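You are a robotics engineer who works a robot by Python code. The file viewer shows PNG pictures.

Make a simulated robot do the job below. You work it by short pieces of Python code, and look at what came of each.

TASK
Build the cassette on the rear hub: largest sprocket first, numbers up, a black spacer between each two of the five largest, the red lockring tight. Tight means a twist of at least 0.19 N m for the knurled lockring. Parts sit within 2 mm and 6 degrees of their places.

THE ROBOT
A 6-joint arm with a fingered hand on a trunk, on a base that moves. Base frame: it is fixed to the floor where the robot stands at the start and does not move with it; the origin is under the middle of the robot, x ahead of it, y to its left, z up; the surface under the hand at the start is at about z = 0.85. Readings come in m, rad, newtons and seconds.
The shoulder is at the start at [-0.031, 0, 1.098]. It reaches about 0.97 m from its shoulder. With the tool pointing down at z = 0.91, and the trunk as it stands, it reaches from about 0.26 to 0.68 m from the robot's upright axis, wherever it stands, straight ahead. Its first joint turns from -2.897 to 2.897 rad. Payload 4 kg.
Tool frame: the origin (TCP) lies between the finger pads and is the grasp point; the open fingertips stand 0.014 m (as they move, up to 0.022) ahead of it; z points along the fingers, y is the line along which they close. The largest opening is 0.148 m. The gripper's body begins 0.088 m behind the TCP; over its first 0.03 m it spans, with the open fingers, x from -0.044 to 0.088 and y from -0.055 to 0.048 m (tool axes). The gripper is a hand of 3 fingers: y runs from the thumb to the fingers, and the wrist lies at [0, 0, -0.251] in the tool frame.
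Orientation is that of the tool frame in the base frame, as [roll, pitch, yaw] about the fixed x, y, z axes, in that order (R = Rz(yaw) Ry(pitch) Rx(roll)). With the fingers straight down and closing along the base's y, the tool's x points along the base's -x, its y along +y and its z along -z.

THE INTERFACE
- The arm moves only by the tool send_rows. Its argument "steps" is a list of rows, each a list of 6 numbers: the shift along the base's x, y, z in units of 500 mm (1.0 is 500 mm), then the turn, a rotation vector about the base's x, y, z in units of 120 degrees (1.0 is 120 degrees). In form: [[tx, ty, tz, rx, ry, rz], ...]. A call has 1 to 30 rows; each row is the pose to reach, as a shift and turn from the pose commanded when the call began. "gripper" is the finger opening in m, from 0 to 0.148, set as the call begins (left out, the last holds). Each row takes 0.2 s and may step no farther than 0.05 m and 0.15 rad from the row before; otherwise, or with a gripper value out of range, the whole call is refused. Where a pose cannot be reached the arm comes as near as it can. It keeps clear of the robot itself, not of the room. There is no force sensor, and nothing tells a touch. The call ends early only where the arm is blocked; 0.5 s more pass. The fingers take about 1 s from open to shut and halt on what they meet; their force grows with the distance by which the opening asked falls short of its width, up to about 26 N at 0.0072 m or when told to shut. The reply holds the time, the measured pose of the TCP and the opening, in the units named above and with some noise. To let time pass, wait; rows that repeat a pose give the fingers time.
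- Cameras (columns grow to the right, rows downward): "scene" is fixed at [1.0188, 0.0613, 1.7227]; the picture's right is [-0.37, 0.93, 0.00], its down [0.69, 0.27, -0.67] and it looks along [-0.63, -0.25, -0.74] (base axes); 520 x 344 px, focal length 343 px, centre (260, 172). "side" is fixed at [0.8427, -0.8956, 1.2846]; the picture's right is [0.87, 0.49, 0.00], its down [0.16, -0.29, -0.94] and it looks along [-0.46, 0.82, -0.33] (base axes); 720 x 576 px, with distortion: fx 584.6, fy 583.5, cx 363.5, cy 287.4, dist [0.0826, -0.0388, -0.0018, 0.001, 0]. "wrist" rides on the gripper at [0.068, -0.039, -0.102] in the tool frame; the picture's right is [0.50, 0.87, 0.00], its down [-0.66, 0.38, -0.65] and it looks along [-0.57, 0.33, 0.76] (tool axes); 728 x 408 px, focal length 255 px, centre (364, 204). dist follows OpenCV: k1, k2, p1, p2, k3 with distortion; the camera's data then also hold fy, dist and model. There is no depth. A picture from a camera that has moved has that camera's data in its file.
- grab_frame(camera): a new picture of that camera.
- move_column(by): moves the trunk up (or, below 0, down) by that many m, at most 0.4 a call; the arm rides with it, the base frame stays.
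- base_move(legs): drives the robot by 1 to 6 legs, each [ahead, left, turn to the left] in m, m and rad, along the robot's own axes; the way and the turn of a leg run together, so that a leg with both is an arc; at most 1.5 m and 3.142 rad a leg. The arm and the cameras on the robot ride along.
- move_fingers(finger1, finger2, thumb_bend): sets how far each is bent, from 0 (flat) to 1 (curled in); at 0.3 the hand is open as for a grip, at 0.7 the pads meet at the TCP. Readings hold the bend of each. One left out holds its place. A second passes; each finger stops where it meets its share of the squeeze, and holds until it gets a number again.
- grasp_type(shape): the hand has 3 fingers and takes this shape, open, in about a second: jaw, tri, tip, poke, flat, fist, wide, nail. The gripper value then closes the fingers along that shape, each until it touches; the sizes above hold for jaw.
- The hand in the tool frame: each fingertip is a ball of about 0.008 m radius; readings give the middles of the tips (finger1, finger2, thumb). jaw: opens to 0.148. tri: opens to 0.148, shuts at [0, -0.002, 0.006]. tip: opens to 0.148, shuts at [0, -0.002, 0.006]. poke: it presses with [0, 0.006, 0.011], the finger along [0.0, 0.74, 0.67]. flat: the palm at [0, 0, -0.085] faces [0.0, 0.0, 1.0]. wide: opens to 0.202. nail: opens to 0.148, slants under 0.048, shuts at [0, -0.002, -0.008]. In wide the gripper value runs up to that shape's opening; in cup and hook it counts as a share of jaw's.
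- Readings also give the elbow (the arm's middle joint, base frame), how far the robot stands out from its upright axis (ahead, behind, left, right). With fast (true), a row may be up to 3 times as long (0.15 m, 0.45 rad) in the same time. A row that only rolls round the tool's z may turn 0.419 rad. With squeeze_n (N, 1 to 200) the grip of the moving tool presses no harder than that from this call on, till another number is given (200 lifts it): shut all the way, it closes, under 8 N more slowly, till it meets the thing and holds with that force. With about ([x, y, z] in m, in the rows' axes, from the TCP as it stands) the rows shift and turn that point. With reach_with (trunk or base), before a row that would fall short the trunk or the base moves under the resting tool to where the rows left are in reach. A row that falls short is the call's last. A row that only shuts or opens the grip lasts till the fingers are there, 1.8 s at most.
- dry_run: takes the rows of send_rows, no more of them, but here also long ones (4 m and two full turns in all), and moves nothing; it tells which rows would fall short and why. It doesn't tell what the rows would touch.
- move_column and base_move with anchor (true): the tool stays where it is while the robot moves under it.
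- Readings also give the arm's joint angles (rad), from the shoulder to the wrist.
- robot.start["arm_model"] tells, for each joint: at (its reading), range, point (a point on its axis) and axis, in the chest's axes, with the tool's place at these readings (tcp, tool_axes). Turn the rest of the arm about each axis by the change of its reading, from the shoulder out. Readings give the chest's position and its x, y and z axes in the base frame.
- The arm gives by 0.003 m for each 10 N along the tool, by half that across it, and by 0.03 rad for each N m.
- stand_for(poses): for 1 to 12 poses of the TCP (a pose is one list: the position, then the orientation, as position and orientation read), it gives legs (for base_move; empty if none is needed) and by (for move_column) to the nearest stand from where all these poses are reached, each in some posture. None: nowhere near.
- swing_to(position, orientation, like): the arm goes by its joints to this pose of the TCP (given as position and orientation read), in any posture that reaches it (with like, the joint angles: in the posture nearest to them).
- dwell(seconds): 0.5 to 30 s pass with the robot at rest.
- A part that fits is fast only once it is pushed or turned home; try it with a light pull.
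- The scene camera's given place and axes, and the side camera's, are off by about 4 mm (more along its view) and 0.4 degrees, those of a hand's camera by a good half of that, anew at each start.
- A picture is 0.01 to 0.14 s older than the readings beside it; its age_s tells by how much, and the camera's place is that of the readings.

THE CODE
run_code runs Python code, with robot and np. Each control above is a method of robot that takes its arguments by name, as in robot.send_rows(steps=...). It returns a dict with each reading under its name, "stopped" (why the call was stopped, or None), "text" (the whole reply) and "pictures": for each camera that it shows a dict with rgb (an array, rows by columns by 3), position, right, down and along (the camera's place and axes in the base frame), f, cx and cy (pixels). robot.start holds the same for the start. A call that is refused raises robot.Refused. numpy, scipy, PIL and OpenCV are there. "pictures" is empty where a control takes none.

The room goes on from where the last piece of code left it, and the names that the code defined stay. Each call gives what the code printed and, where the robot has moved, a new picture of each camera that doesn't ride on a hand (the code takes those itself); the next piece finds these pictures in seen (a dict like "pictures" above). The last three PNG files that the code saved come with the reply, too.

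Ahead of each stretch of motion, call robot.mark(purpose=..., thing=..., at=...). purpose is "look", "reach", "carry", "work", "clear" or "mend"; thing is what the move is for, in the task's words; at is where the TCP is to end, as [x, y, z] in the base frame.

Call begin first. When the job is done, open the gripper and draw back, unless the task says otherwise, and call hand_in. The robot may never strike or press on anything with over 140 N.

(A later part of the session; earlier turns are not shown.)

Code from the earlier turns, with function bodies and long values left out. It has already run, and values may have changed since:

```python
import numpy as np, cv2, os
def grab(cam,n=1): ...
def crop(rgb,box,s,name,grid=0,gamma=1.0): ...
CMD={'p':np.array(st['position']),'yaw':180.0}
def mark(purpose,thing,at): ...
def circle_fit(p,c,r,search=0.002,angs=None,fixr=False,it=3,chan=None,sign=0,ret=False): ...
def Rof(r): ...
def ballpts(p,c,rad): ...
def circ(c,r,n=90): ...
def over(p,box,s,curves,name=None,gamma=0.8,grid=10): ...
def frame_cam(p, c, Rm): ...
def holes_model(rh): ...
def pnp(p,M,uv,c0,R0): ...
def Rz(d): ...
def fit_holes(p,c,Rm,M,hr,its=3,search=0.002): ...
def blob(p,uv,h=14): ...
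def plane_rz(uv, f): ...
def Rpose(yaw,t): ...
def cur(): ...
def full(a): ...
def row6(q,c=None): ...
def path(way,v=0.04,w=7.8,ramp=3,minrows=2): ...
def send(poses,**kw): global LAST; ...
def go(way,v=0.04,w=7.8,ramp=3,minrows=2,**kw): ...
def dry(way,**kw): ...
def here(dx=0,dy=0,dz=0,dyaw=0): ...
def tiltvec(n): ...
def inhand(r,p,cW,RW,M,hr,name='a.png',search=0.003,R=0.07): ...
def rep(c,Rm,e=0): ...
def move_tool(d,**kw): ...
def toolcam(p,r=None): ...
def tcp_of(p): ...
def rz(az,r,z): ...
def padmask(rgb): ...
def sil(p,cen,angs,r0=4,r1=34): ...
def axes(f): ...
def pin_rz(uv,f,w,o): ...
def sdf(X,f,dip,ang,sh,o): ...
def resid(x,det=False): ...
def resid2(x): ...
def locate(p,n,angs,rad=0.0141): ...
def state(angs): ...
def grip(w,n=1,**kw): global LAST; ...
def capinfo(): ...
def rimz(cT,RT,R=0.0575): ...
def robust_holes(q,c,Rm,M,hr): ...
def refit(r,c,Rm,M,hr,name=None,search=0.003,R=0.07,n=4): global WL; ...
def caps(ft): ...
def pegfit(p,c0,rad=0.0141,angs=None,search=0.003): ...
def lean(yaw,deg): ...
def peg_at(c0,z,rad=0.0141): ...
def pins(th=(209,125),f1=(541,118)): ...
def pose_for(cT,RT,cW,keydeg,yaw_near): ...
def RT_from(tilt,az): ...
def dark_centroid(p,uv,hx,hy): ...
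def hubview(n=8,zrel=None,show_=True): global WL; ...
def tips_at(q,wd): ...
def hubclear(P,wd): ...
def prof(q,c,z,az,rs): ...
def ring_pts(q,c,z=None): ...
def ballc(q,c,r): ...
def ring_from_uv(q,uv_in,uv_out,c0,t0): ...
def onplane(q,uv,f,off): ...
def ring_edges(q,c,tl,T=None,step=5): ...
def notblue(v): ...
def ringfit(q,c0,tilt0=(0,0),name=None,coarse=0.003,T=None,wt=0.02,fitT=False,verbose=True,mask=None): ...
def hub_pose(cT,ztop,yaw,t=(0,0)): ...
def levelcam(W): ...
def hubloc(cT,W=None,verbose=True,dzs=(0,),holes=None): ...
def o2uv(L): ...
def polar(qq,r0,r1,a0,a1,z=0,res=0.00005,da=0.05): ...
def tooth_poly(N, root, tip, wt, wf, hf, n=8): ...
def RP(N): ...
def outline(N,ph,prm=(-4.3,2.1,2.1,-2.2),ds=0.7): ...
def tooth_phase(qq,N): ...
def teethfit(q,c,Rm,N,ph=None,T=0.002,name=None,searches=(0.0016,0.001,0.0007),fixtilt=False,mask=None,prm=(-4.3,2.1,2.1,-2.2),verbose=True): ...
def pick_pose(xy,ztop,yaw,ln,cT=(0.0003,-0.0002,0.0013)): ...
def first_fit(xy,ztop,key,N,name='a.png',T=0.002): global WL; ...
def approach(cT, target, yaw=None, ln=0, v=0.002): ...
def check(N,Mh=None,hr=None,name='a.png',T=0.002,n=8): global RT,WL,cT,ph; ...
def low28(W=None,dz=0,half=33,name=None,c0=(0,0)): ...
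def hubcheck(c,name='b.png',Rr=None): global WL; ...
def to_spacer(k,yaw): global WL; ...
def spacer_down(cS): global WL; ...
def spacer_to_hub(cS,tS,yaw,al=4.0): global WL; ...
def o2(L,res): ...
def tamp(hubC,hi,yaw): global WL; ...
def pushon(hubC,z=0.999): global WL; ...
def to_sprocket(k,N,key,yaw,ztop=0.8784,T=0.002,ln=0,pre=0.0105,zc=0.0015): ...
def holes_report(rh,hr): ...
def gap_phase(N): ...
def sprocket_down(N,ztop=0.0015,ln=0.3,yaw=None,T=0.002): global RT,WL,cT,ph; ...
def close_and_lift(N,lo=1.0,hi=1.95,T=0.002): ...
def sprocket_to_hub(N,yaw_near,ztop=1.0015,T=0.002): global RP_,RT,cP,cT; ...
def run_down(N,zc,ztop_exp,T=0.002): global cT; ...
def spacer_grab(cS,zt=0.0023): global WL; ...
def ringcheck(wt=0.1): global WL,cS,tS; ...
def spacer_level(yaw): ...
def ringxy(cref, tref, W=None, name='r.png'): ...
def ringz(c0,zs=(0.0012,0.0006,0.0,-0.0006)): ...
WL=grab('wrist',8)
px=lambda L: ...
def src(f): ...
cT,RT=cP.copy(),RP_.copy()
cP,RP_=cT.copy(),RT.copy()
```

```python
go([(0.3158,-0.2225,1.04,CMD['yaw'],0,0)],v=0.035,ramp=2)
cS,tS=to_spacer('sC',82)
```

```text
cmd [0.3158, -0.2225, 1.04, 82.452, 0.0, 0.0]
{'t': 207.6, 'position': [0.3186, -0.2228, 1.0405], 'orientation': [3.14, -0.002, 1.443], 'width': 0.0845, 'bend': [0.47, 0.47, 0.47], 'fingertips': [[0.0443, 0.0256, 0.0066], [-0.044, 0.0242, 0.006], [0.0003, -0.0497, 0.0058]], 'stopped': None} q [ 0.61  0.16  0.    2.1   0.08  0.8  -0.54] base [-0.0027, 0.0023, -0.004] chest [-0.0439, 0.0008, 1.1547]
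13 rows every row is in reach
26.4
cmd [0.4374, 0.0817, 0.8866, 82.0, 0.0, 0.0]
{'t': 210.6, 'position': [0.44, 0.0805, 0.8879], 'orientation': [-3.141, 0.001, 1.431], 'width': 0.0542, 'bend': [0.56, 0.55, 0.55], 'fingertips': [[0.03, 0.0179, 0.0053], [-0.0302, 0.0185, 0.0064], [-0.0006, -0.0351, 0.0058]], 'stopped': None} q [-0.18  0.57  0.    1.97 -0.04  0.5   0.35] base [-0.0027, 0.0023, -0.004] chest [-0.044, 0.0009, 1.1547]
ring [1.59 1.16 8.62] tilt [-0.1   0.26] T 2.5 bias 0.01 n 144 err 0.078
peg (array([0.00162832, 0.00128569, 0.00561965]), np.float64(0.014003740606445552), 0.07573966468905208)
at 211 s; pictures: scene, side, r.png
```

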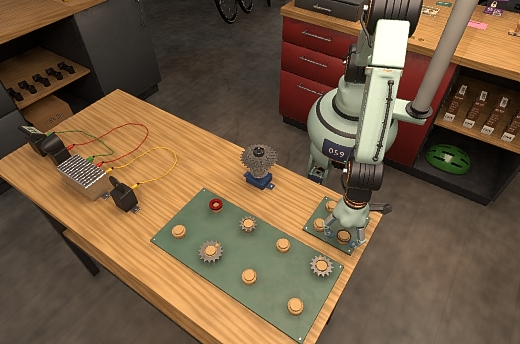

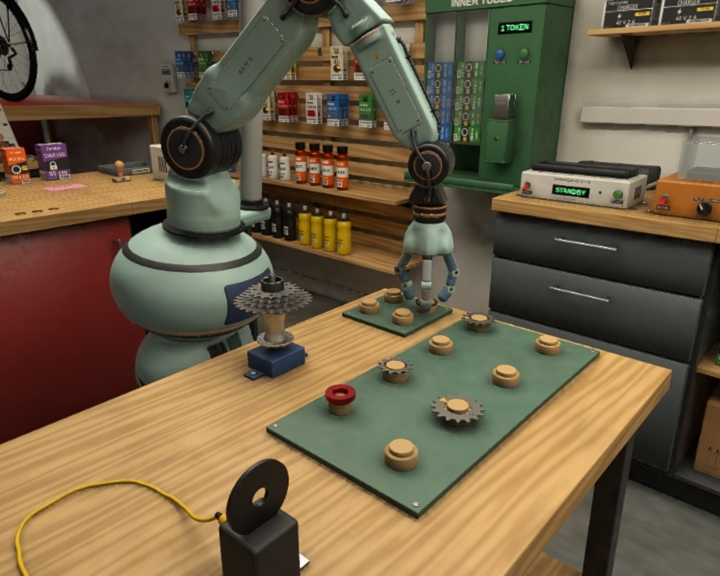

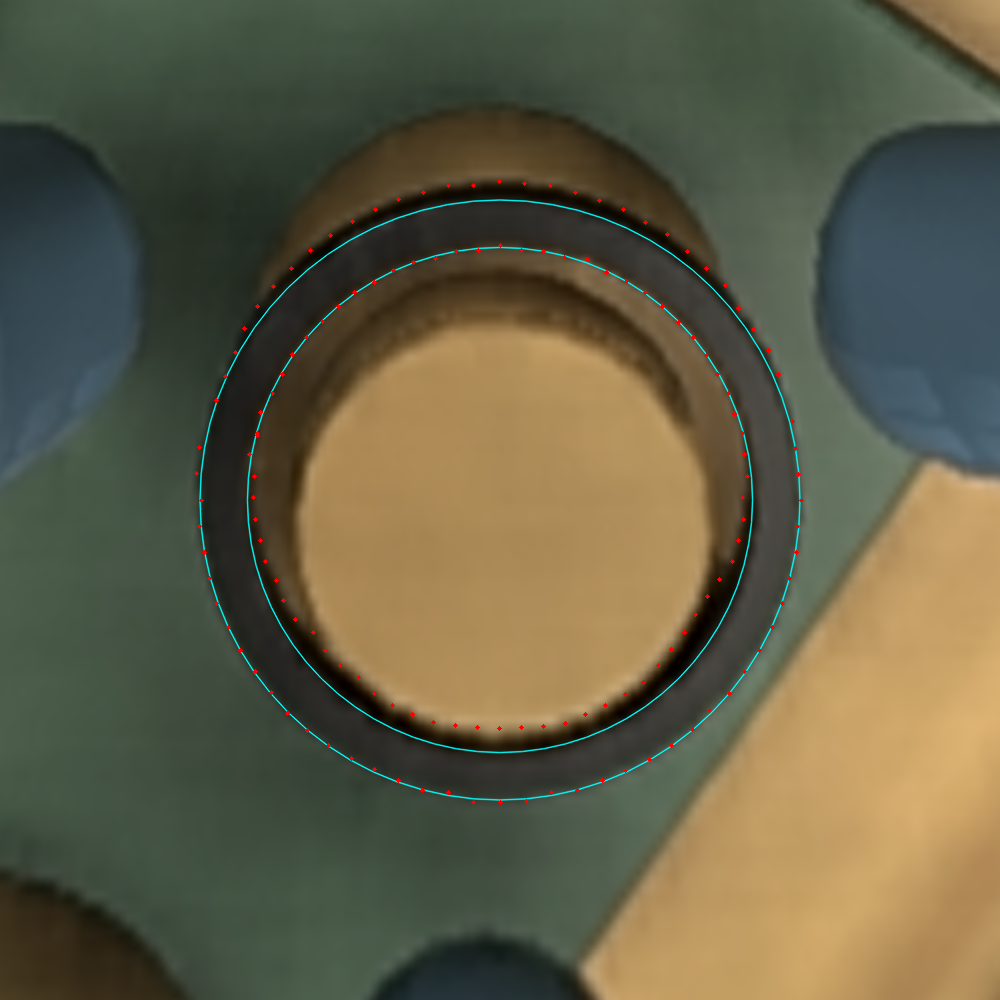

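```python
def spacer_grab(cS,zt=0.0018):
    global WL
    approach(cS,np.array([0.0,0.0004,zt]),v=0.0025)
    WL=grab('wrist',10); q=toolcam(WL)
    c,t=ringfit(q,[0.0,0.0004,0.0021],coarse=0.0015,name='r.png')
    print('peg',circle_fit(q,c-[0,0,0.003],0.0141,0.002,chan=[1,1,0],sign=-1))
    if not 1.45<c[2]*1000<2.45: print('height off'); return c,t
    return spacer_close()
def spacer_close():
    global WL
    grip(0.035,squeeze_n=5)
    WL=grab('wrist',8); c,t=ringfit(toolcam(WL),[-0.0003,0.0005,0.0016],coarse=0.001,name='r.png')
    if np.linalg.norm(t)<3 and 0.3<c[2]*1000<2.6:
        mark('carry','black spacer',[0.3155,-0.2276,0.995])
        go([here(dz=0.003)],v=0.002,minrows=3)
        WL=grab('wrist',10); c,t=ringfit(toolcam(WL),c,coarse=0,name='r.png')
    return c,t
cS,tS=spacer_grab(cS)
```

```text
cmd [0.4384, 0.0832, 0.8798, 82.0, 0.0, -0.0]
{'t': 211.6, 'position': [0.4399, 0.0835, 0.8804], 'orientation': [-3.141, 0.001, 1.433], 'width': 0.0542, 'bend': [0.56, 0.55, 0.55], 'fingertips': [[0.03, 0.0179, 0.0053], [-0.0302, 0.0185, 0.0064], [-0.0006, -0.0351, 0.0058]], 'stopped': None} q [-0.18  0.59  0.    1.96 -0.04  0.49  0.36] base [-0.0027, 0.0023, -0.004] chest [-0.0439, 0.0009, 1.1547]
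ring [-0.41  0.62  0.97] tilt [0.12 0.16] T 2.5 bias -0.0 n 134 err 0.071
peg (array([-0.00041603,  0.00079216, -0.00203464]), np.float64(0.013998425046585678), 0.06892119034183734)
height off
at 212 s; pictures: scene, side, r.png
```

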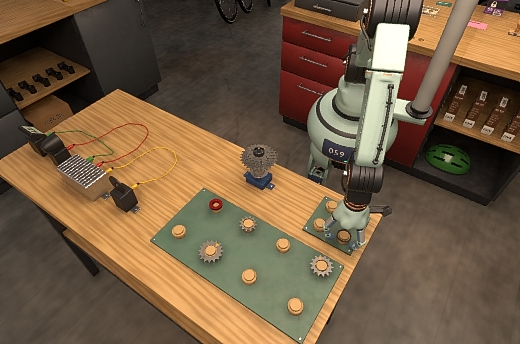

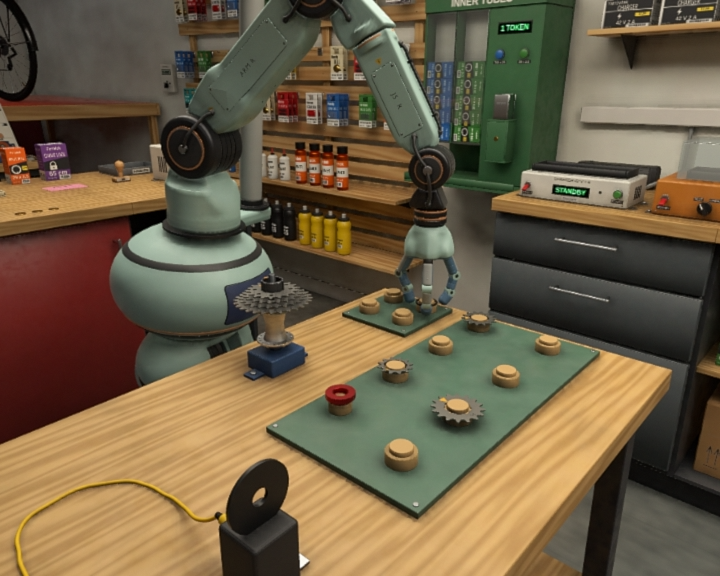

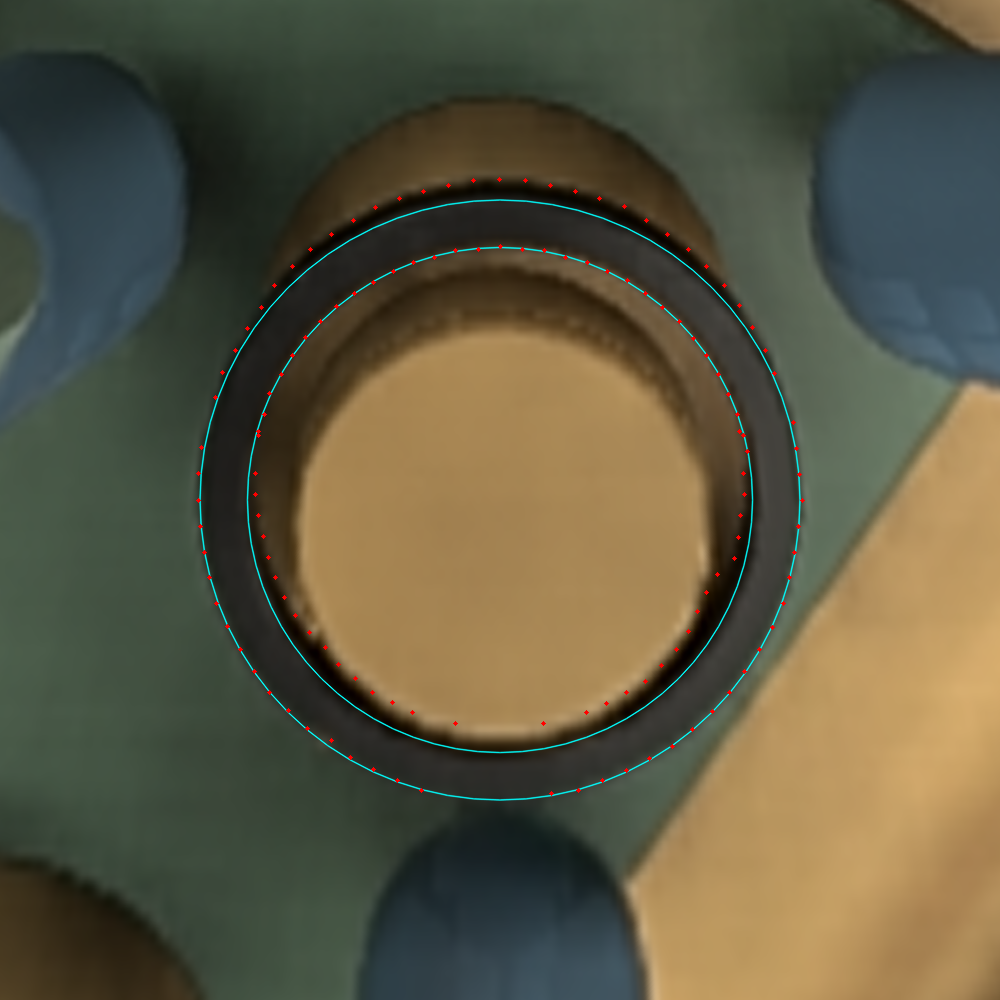

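```python
go([here(dz=0.0008)],v=0.001,ramp=1)
WL=grab('wrist',10); cS,tS=ringfit(toolcam(WL),[0.0,0.0004,0.0018],coarse=0.0015)
if 1.45<cS[2]*1000<2.45: cS,tS=spacer_close()
```

```text
cmd [0.4384, 0.0832, 0.8806, 82.0, 0.0, 0.0]
{'t': 212.1, 'position': [0.44, 0.0835, 0.8806], 'orientation': [-3.141, 0.001, 1.433], 'width': 0.0542, 'bend': [0.56, 0.55, 0.55], 'fingertips': [[0.03, 0.0179, 0.0053], [-0.0302, 0.0185, 0.0064], [-0.0006, -0.0351, 0.0058]], 'stopped': None} q [-0.18  0.59  0.    1.97 -0.04  0.49  0.36] base [-0.0027, 0.0023, -0.004] chest [-0.044, 0.0009, 1.1547]
ring [-0.5   0.5   1.13] tilt [0.07 0.29] T 2.5 bias 0.01 n 137 err 0.085
at 212 s; pictures: scene, side
```

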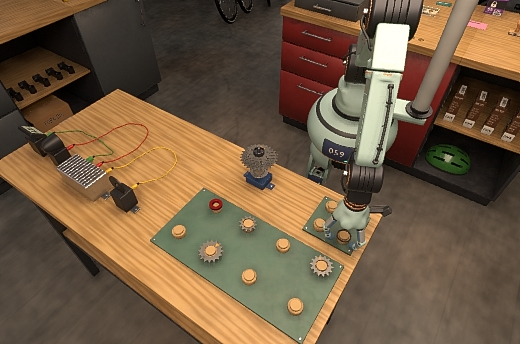

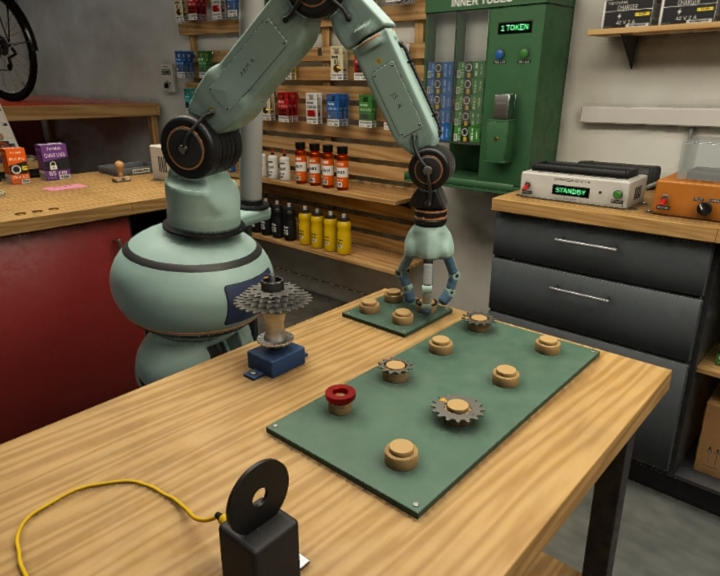

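```python
go([here(dz=0.0005)],v=0.001,ramp=1)
WL=grab('wrist',10); cS,tS=ringfit(toolcam(WL),[0.0,0.0004,0.0018],coarse=0.0015)
if 1.45<cS[2]*1000<2.6: cS,tS=spacer_close()
```

```text
cmd [0.4384, 0.0832, 0.8811, 82.0, 0.0, 0.0]
{'t': 212.7, 'position': [0.4402, 0.0835, 0.8816], 'orientation': [3.14, 0.001, 1.431], 'width': 0.0542, 'bend': [0.56, 0.55, 0.55], 'fingertips': [[0.03, 0.0179, 0.0053], [-0.0302, 0.0185, 0.0064], [-0.0006, -0.0351, 0.0058]], 'stopped': None} q [-0.18  0.58  0.    1.97 -0.04  0.49  0.36] base [-0.0027, 0.0023, -0.004] chest [-0.044, 0.0009, 1.1547]
ring [-0.45  0.39  2.24] tilt [0.02 0.31] T 2.5 bias -0.02 n 139 err 0.083
{'t': 214.0, 'position': [0.4398, 0.0835, 0.8815], 'orientation': [-3.141, 0.001, 1.433], 'width': 0.0374, 'bend': [0.6, 0.6, 0.6], 'fingertips': [[0.0243, 0.0142, 0.0042], [-0.0246, 0.0129, 0.0059], [0.0008, -0.0257, 0.0059]], 'stopped': None} q [-0.18  0.58  0.    1.97 -0.04  0.49  0.36] base [-0.0027, 0.0023, -0.004] chest [-0.0441, 0.0009, 1.1547]
ring [-0.35  2.35  1.8 ] tilt [-0.56  0.57] T 2.5 bias -0.01 n 123 err 0.105
cmd [0.4384, 0.0832, 0.8841, 82.0, 0.0, 0.0]
{'t': 215.1, 'position': [0.4399, 0.0818, 0.8819], 'orientation': [-3.141, 0.001, 1.431], 'width': 0.0375, 'bend': [0.59, 0.6, 0.6], 'fingertips': [[0.0243, 0.0142, 0.0042], [-0.0243, 0.0134, 0.0067], [0.0008, -0.0257, 0.0059]], 'stopped': None} q [-0.18  0.58  0.    1.97 -0.04  0.5   0.36] base [-0.0027, 0.0023, -0.004] chest [-0.044, 0.0009, 1.1547]
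ring [0.   2.19 1.23] tilt [1.21 0.02] T 2.5 bias -0.0 n 112 err 0.087
at 215 s; pictures: scene, side, r.png
```

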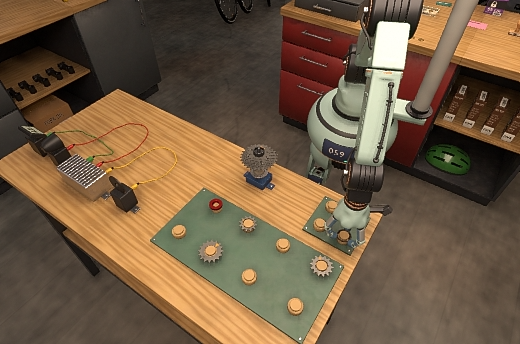

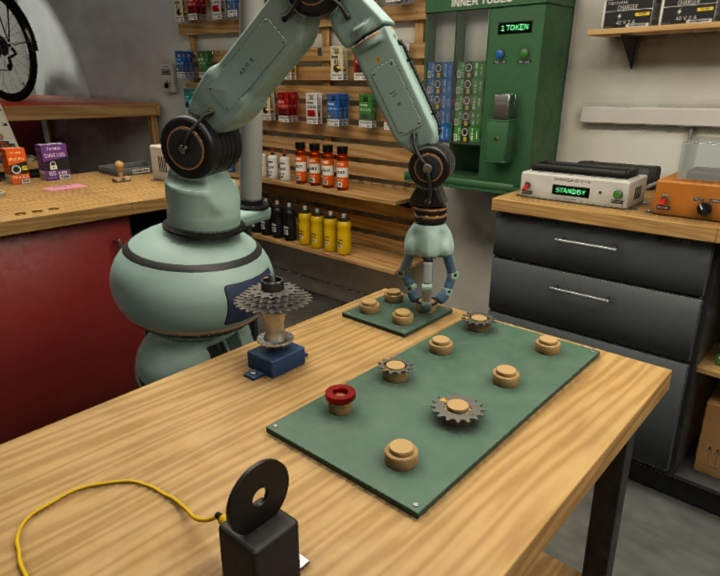

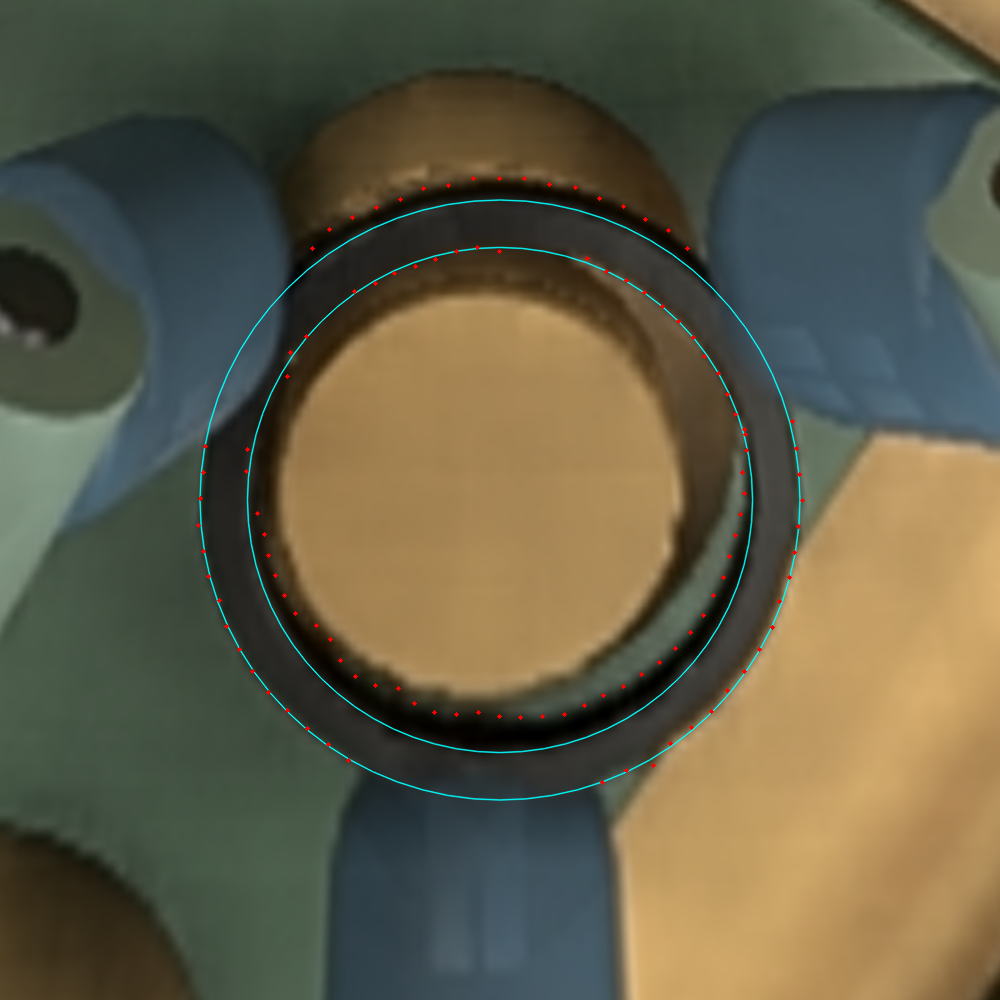

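```python
o=spacer_level(82); cref=ringxy(cS,(0,0),name=None); o=hubcheck(cref)
```

```text
18 rows every row is in reach
cmd [0.3137, -0.2272, 1.0036, 82.0, 0.0, 0.0]
{'t': 219.1, 'position': [0.3161, -0.2273, 1.0033], 'orientation': [-3.141, 0.001, 1.433], 'width': 0.0376, 'bend': [0.59, 0.6, 0.6], 'fingertips': [[0.024, 0.0138, 0.0068], [-0.0232, 0.0148, 0.0063], [0.0008, -0.0257, 0.0059]], 'stopped': None} q [ 0.62  0.23  0.    2.14  0.09  0.69 -0.55] base [-0.0027, 0.0023, -0.004] chest [-0.044, 0.0008, 1.1547]
ring [0.3  2.29 1.06] tilt [ 0.49 -0.05] T 2.5 bias -0.06 n 112 err 0.09
dz 0 rel. part: axle [-0.26 -1.03] 4.56 0.1 rim [-0.39 -0.73] 14.38 0.05 holes  part top z 1.0012
dz 0.001 rel. part: axle [-0.59 -0.3 ] 4.51 0.1 rim [-0.69 -0.06] 14.24 0.05 holes  part top z 1.0002
28T rel. [-0.81 -0.  ] 0.08 78 tcp [ 0.3156 -0.2288  1.0014]
ring xy [0.47 2.22 1.06] edges near -0.05 -0.18 far -0.18 sides 0.01 -0.08
dz 0 rel. part: axle [-0.22 -1.21] 4.55 0.1 rim [-0.35 -0.91] 14.38 0.06 holes  part top z 1.0012
dz 0.001 rel. part: axle [-0.55 -0.49] 4.51 0.1 rim [-0.65 -0.25] 14.25 0.06 holes  part top z 1.0002
28T rel. [-0.77 -0.18] 0.08 78 tcp [ 0.3156 -0.2288  1.0014]
at 219 s; pictures: scene, side, r.png, b.png
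```

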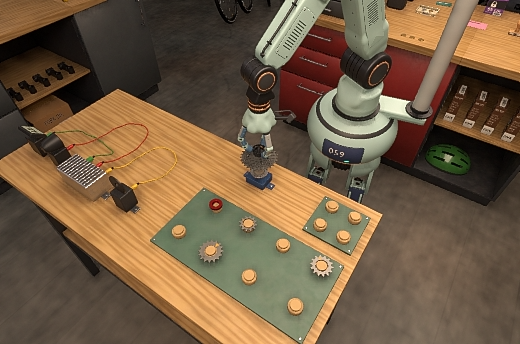

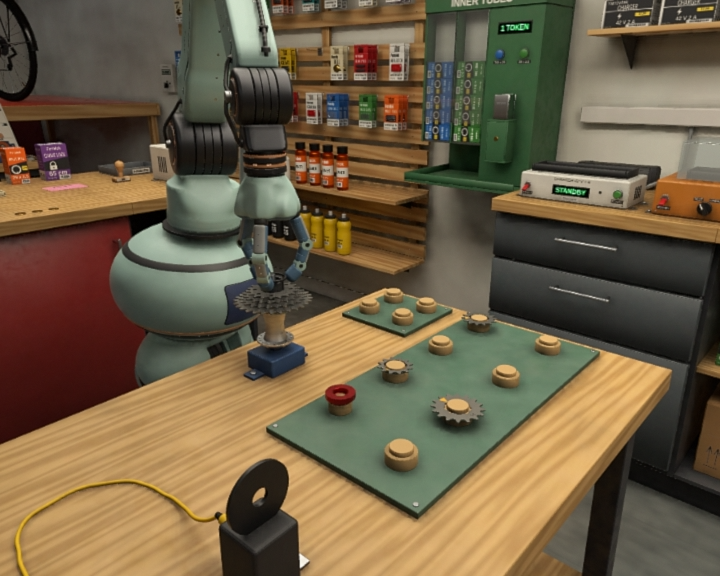

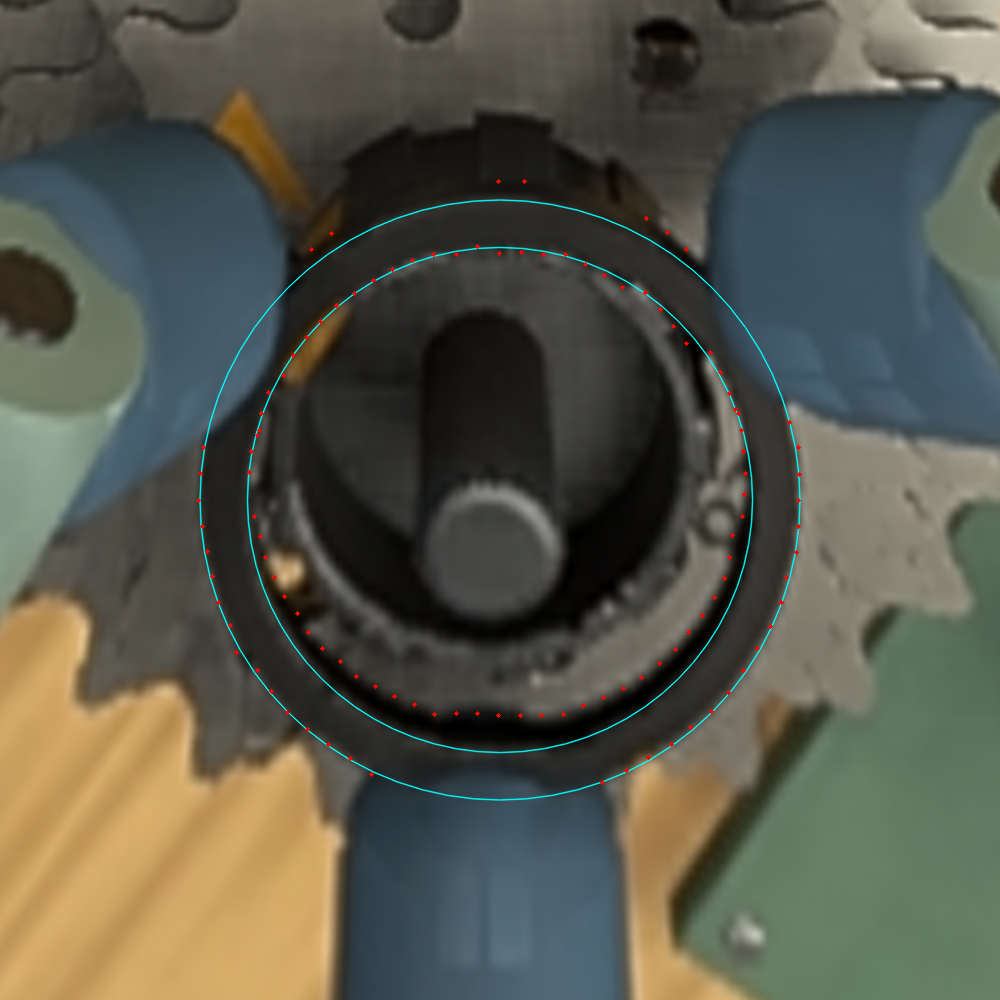

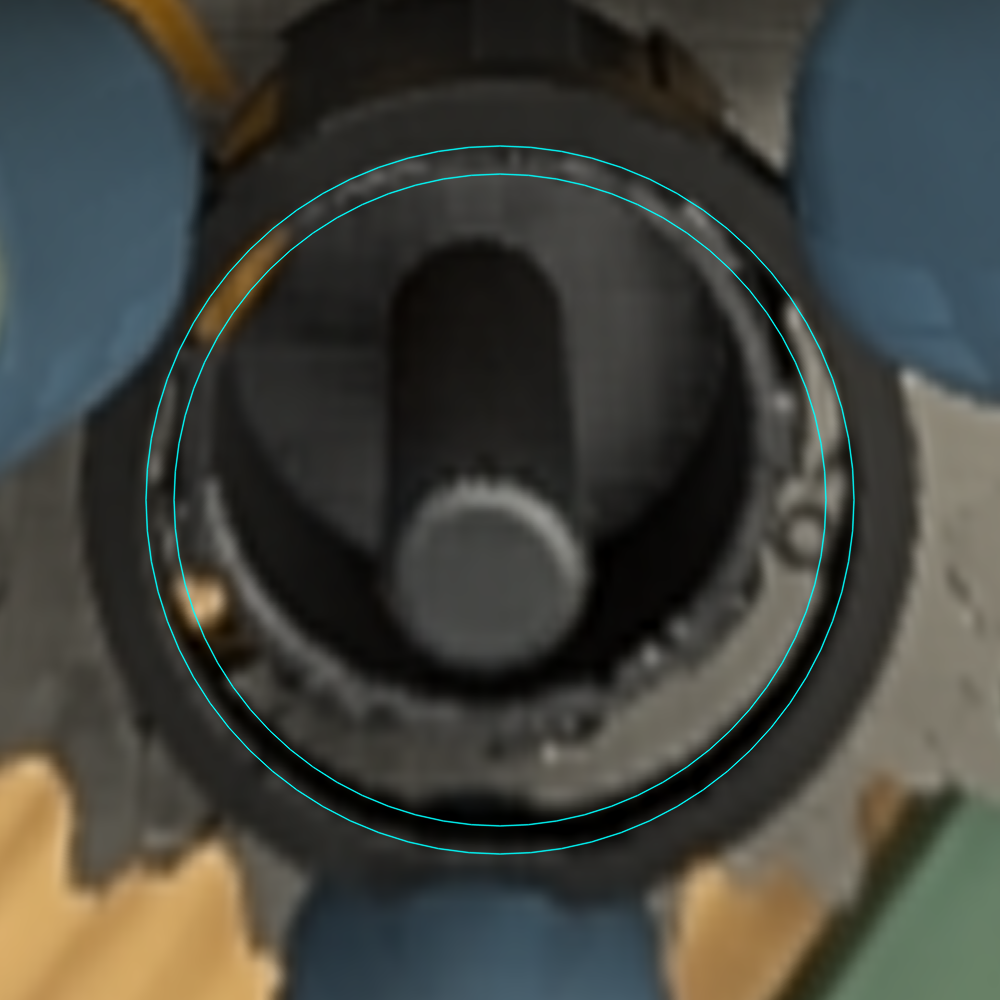

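```python
go([here(-0.0009,-0.00024,-0.0013)],v=0.0006,ramp=1); WL=grab('wrist',10); c1=ringxy(cS,(0,0),name=None); cref=0.5*(c1+cS); o=hubcheck(cref)
```

```text
cmd [0.3128, -0.2274, 1.0023, 82.0, 0.0, 0.0]
{'t': 219.9, 'position': [0.3159, -0.2281, 1.0018], 'orientation': [-3.141, 0.001, 1.433], 'width': 0.0376, 'bend': [0.59, 0.6, 0.6], 'fingertips': [[0.024, 0.0138, 0.0068], [-0.0232, 0.0148, 0.0063], [0.0008, -0.0257, 0.0059]], 'stopped': None} q [ 0.62  0.23  0.    2.14  0.09  0.69 -0.55] base [-0.0027, 0.0023, -0.004] chest [-0.0439, 0.0009, 1.1547]
ring xy [0.43 2.23 1.06] edges near -0.03 -0.23 far -0.17 sides 0.02 -0.05
dz 0 rel. part: axle [ 0.22 -0.68] 4.52 0.11 rim [ 0.16 -0.36] 14.33 0.09 holes  part top z 0.9999
dz 0.001 rel. part: axle [-0.12  0.06] 4.48 0.11 rim [-0.15  0.31] 14.19 0.09 holes  part top z 0.9989
28T rel. [-0.21  0.08] 0.12 75 tcp [ 0.3163 -0.2274  1.001 ]
at 220 s; pictures: scene, side, b.png
```

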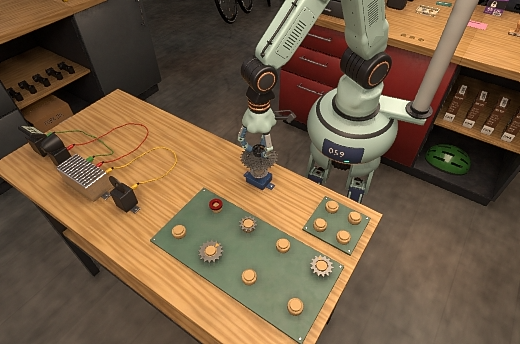

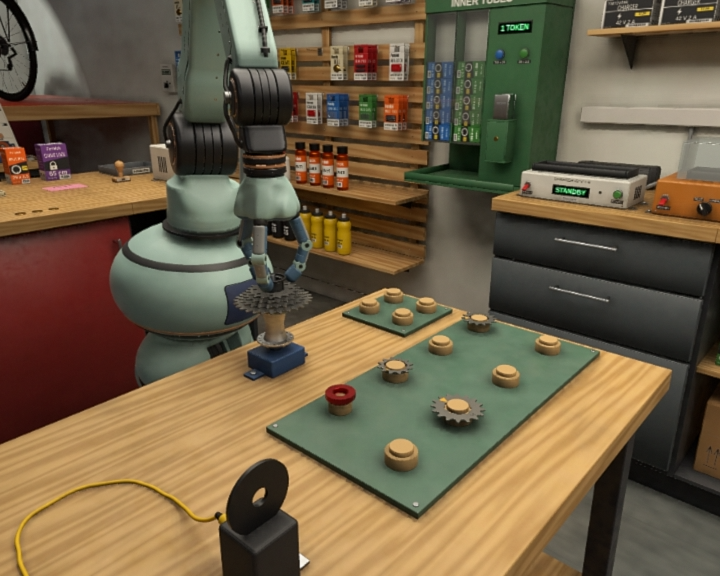

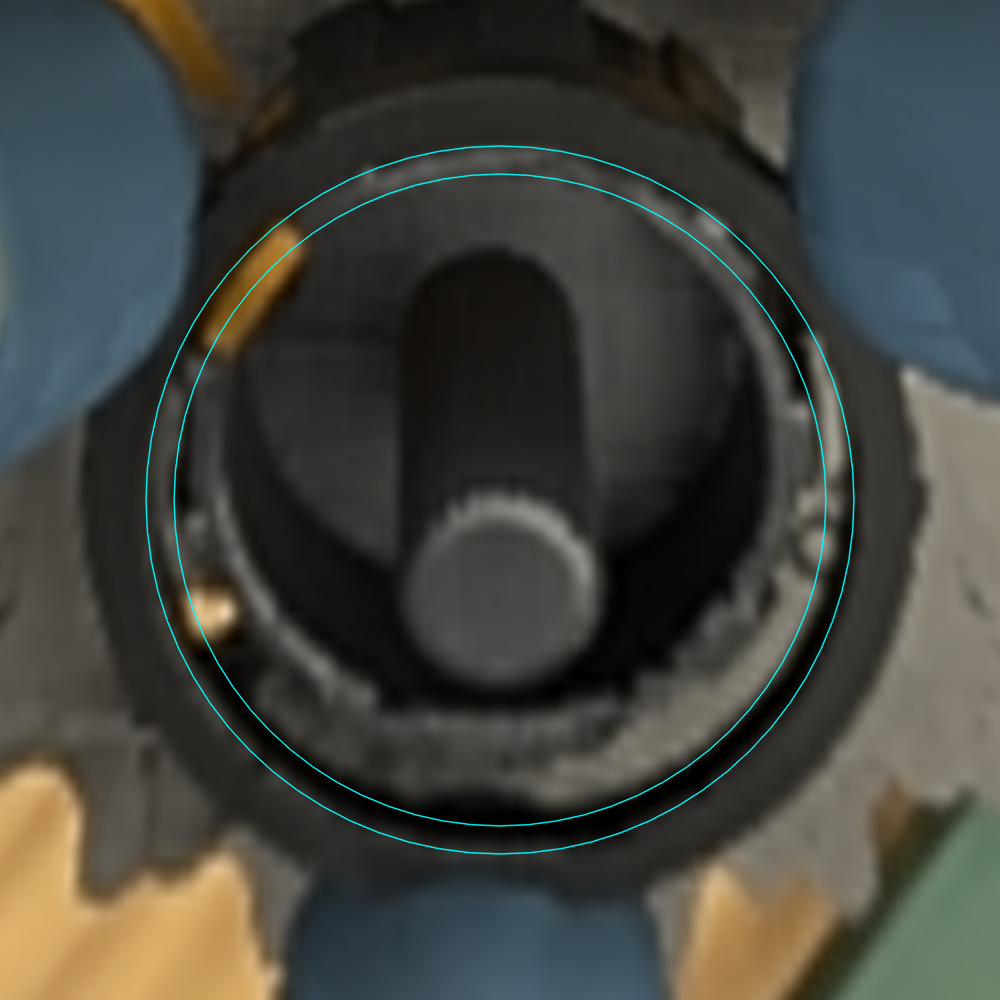

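```python
go([here(-0.00025,-0.00007,-0.0010)],v=0.0005,ramp=1); WL=grab('wrist',10); c1=ringxy(cS,(0,0),name=None); cref=0.5*(c1+cS); o=hubcheck(cref); ringfit(toolcam(WL),cS,tS,coarse=0,wt=0.1)
```

```text
cmd [0.3125, -0.2275, 1.0013, 82.0, 0.0, 0.0]
{'t': 220.8, 'position': [0.3155, -0.2278, 1.0014], 'orientation': [-3.141, 0.001, 1.433], 'width': 0.0376, 'bend': [0.59, 0.6, 0.6], 'fingertips': [[0.024, 0.0138, 0.0068], [-0.0232, 0.0148, 0.0063], [0.0008, -0.0257, 0.0059]], 'stopped': None} q [ 0.62  0.24  0.    2.14  0.09  0.69 -0.55] base [-0.0027, 0.0023, -0.004] chest [-0.0439, 0.0009, 1.1547]
ring xy [0.44 2.26 1.06] edges near -0.01 -0.31 far -0.2 sides -0.02 -0.07
dz 0 rel. part: axle [ 0.13 -0.69] 4.52 0.1 rim [ 0.05 -0.48] 14.33 0.06 holes  part top z 0.9989
dz 0.001 rel. part: axle [-0.21  0.06] 4.48 0.1 rim [-0.26  0.2 ] 14.19 0.06 holes  part top z 0.9979
28T rel. [-0.39  0.04] 0.12 74 tcp [ 0.3151 -0.2271  1.0002]
ring [0.19 2.4  1.17] tilt [ 0.72 -0.05] T 2.5 bias -0.03 n 112 err 0.112
at 221 s; pictures: scene, side, b.png
```

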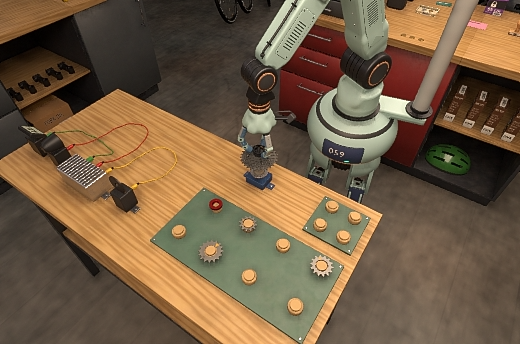

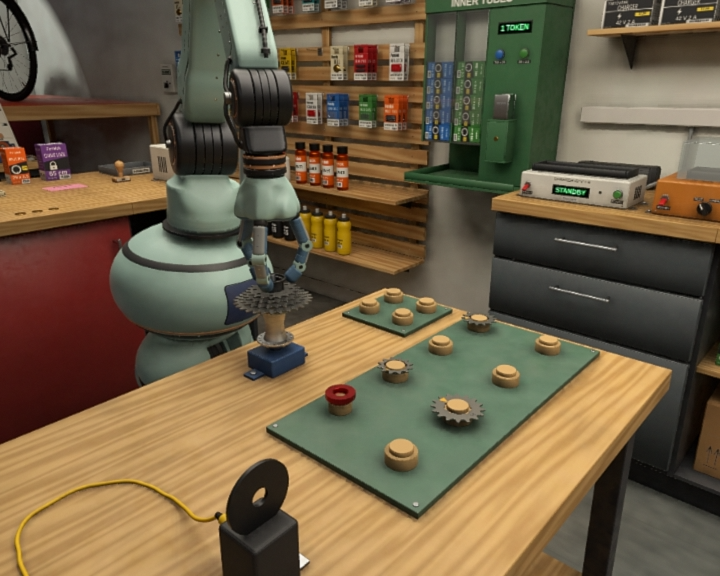

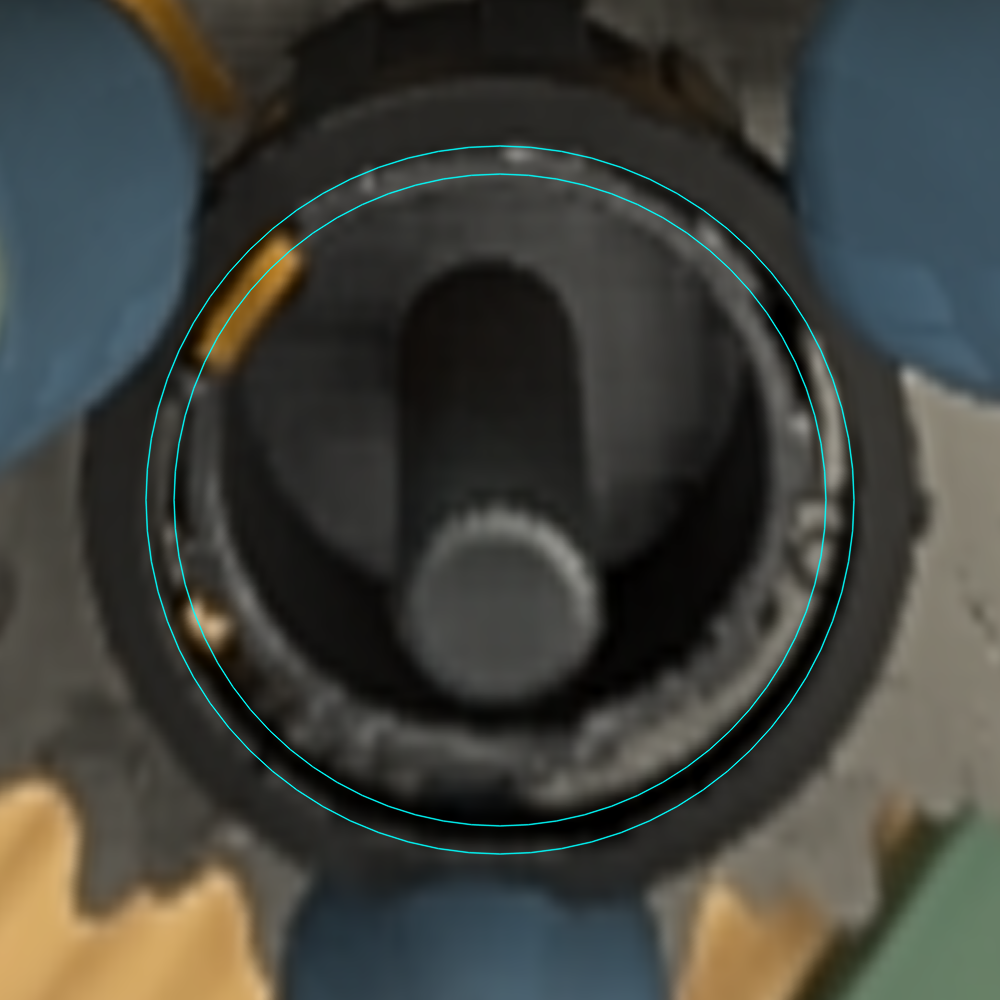

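```python
go([here(-0.00025,-0.00008,0)],v=0.0001,ramp=1,minrows=3); WL=grab('wrist',10); c1=ringxy(cS,(0,0),name=None); cref=0.5*(c1+cS); o=hubcheck(cref); ringfit(toolcam(WL),cS,tS,coarse=0,wt=0.1)
```

```text
cmd [0.3123, -0.2276, 1.0013, 82.0, 0.0, 0.0]
{'t': 221.5, 'position': [0.3142, -0.2288, 1.0016], 'orientation': [-3.141, 0.001, 1.431], 'width': 0.0376, 'bend': [0.59, 0.6, 0.6], 'fingertips': [[0.024, 0.0138, 0.0068], [-0.0232, 0.0148, 0.0063], [0.0008, -0.0257, 0.0059]], 'stopped': None} q [ 0.62  0.23  0.    2.14  0.09  0.68 -0.55] base [-0.0027, 0.0023, -0.004] chest [-0.044, 0.0009, 1.1547]
ring xy [0.4  2.29 1.06] edges near -0.02 -0.48 far -0.22 sides -0.05 -0.06
dz 0 rel. part: axle [ 1.09 -0.32] 4.51 0.08 rim [ 1.06 -0.02] 14.36 0.08 holes  part top z 0.9989
dz 0.001 rel. part: axle [0.74 0.42] 4.46 0.08 rim [0.74 0.65] 14.22 0.08 holes  part top z 0.9979
28T rel. [0.56 0.52] 0.1 78 tcp [ 0.3144 -0.2283  1.0004]
ring [0.22 2.36 1.23] tilt [0.44 0.17] T 2.5 bias -0.06 n 109 err 0.113
at 222 s; pictures: scene, side, b.png
```

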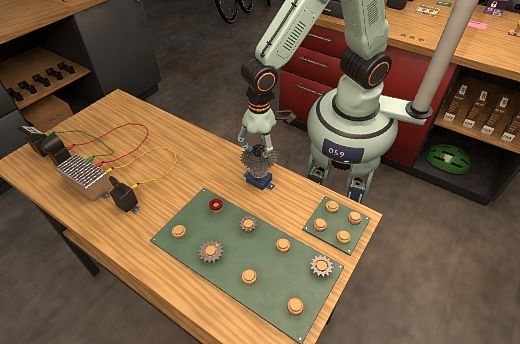

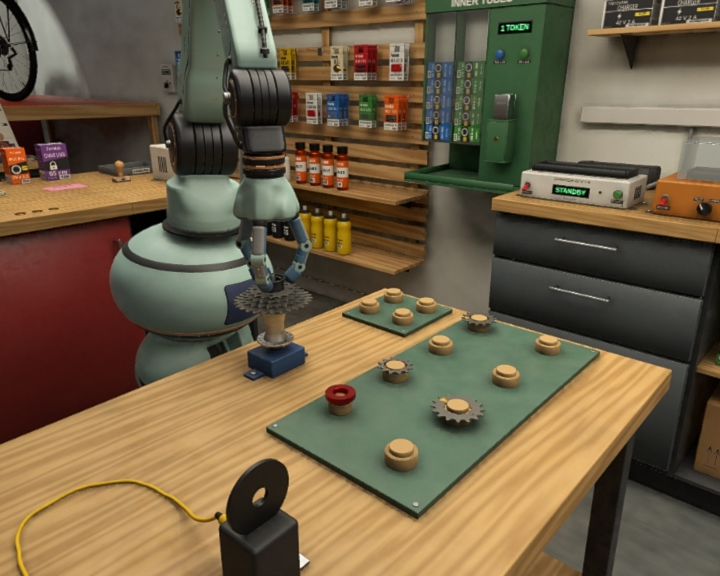

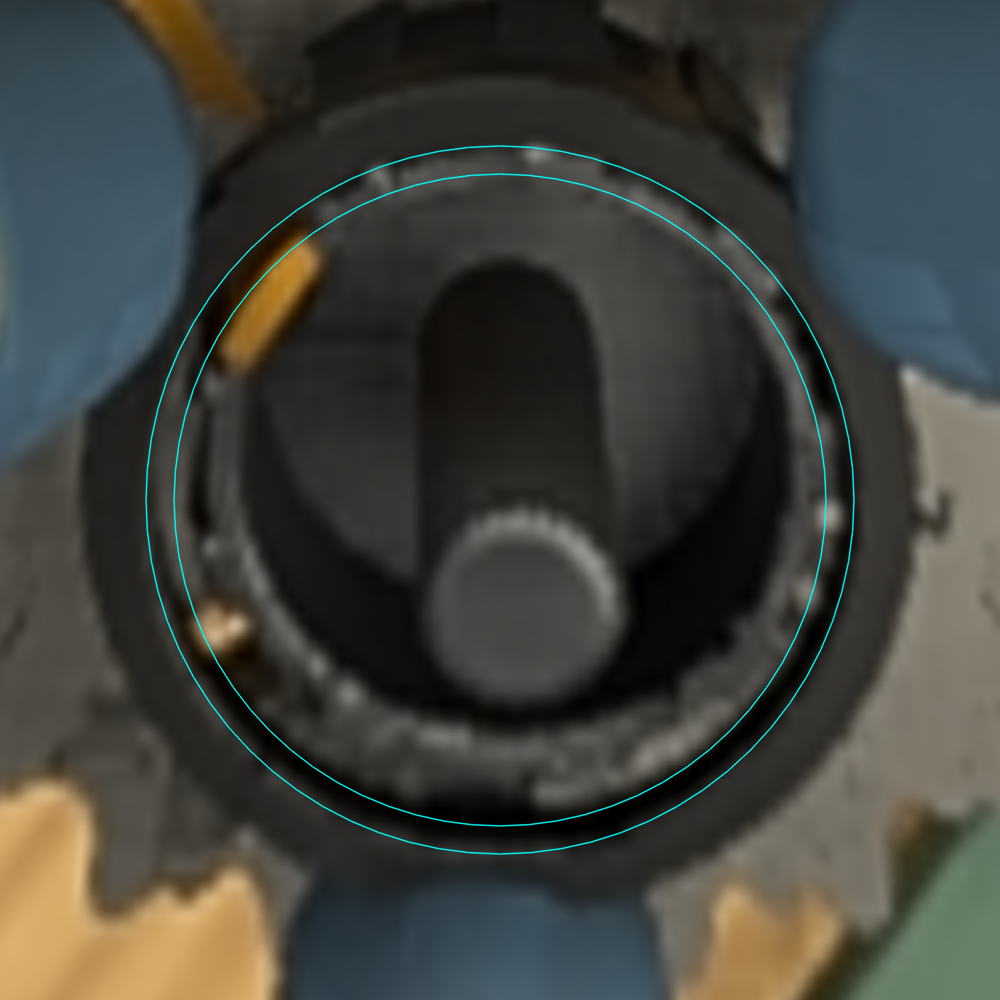

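```python
def rstep(dx,dy,dz,v=0.0003,name='b.png',minrows=2):
    global WL,cref,cR,tR
    go([here(dx/1000,dy/1000,dz/1000)],v=v,ramp=1,minrows=minrows); o=hubcheck(cref,name=name); cR,tR=ringfit(toolcam(WL),cS,tS,coarse=0,wt=0.1); return o
o=rstep(0.25,0.2,0)
```

```text
cmd [0.3125, -0.2274, 1.0013, 82.0, 0.0, 0.0]
{'t': 222.2, 'position': [0.3133, -0.2266, 1.0028], 'orientation': [-3.141, 0.001, 1.433], 'width': 0.0375, 'bend': [0.59, 0.6, 0.6], 'fingertips': [[0.024, 0.0138, 0.0068], [-0.0232, 0.0148, 0.0063], [0.0007, -0.0245, 0.0054]], 'stopped': None} q [ 0.62  0.23  0.    2.14  0.09  0.68 -0.55] base [-0.0027, 0.0023, -0.004] chest [-0.044, 0.0009, 1.1547]
dz 0 rel. part: axle [ 1.36 -1.12] 4.53 0.13 rim [ 1.27 -0.89] 14.34 0.09 holes  part top z 0.9989
dz 0.001 rel. part: axle [ 1.01 -0.37] 4.49 0.13 rim [ 0.95 -0.2 ] 14.21 0.09 holes  part top z 0.9979
28T rel. [ 0.87 -0.29] 0.11 73 tcp [ 0.3133 -0.2272  1.001 ]
ring [-0.72  2.99  1.94] tilt [ 1.68 -0.64] T 2.5 bias 0.03 n 108 err 0.141
at 222 s; pictures: scene, side, b.png
```

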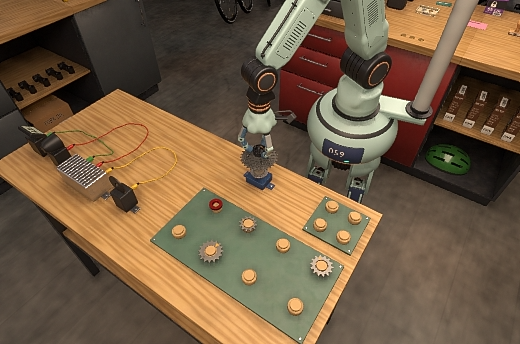

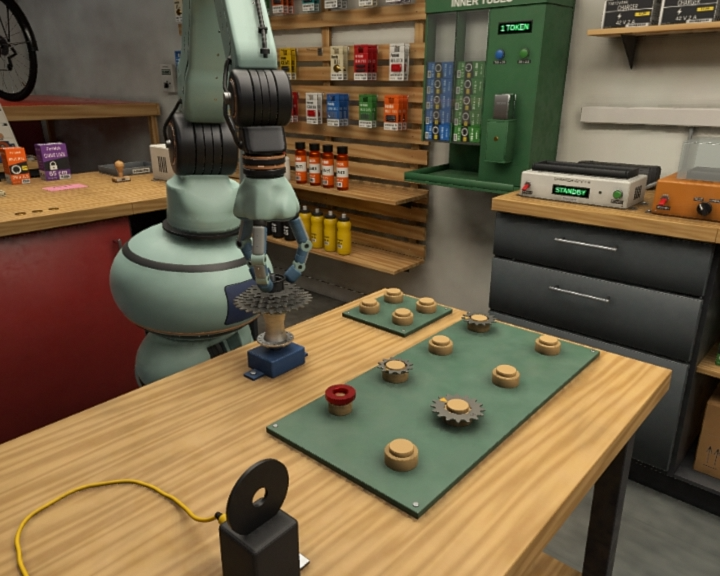

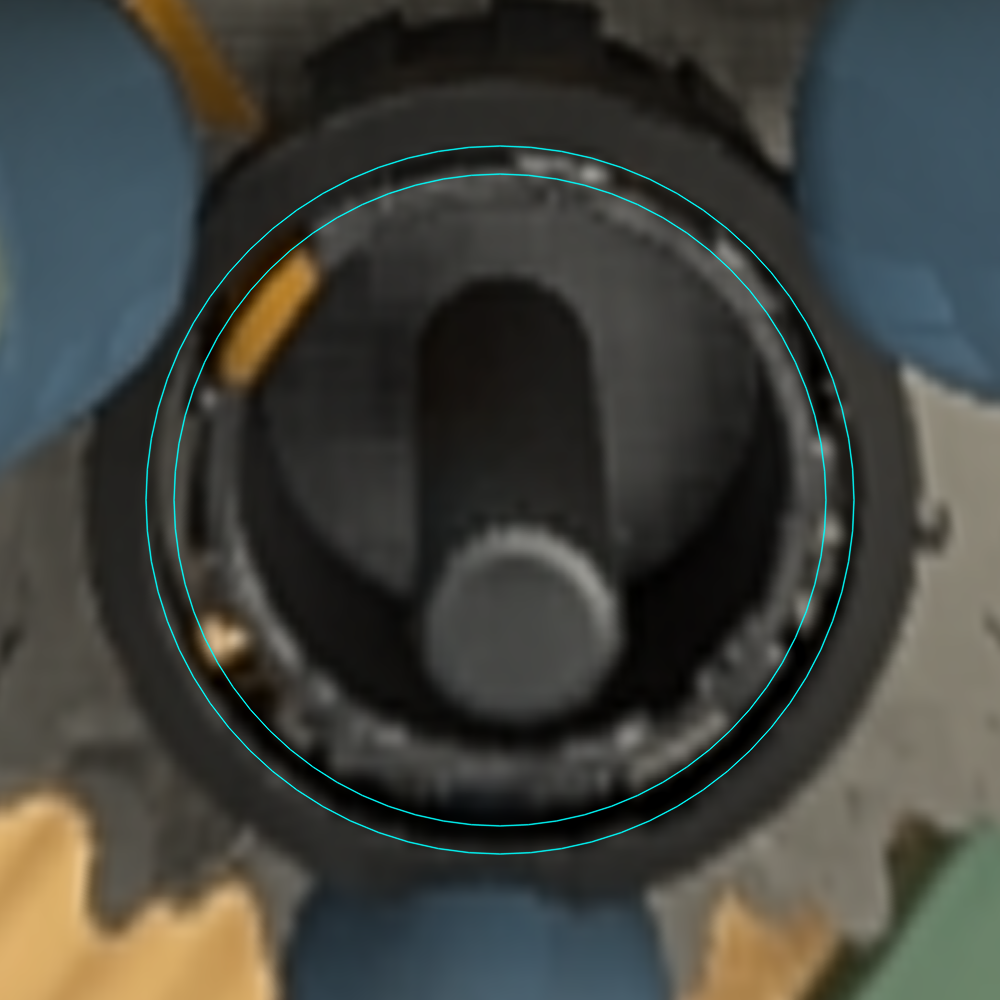

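```python
WL=grab('wrist',16)
for wt in (0.02,0.1,1): ringfit(toolcam(WL),cS,tS,coarse=0,wt=wt,name='r.png')
c1=ringxy(cS,(0,0),name='a.png'); o=hubcheck(c1,name=None)
crop(WL['rgb'],(290,135,440,275),7,'w.png',10,0.55)
```

```text
ring [-0.38  2.9   1.47] tilt [ 1.78 -1.18] T 2.5 bias 0.0 n 108 err 0.144
ring [-0.36  2.89  1.45] tilt [ 1.78 -1.2 ] T 2.5 bias 0.0 n 108 err 0.143
ring [-0.54  2.99  1.69] tilt [ 1.63 -1.08] T 2.5 bias 0.0 n 108 err 0.149
ring xy [0.39 2.44 1.06] edges near 0.08 -0.44 far -0.35 sides -0.14 -0.06
dz 0 rel. part: axle [ 1.21 -1.14] 4.54 0.13 rim [ 1.12 -0.91] 14.34 0.1 holes  part top z 0.9989
dz 0.001 rel. part: axle [ 0.86 -0.39] 4.49 0.13 rim [ 0.8  -0.23] 14.2 0.1 holes  part top z 0.9979
28T rel. [ 0.73 -0.32] 0.11 73 tcp [ 0.3133 -0.2272  1.001 ]
at 222 s; pictures: r.png, a.png, w.png
```

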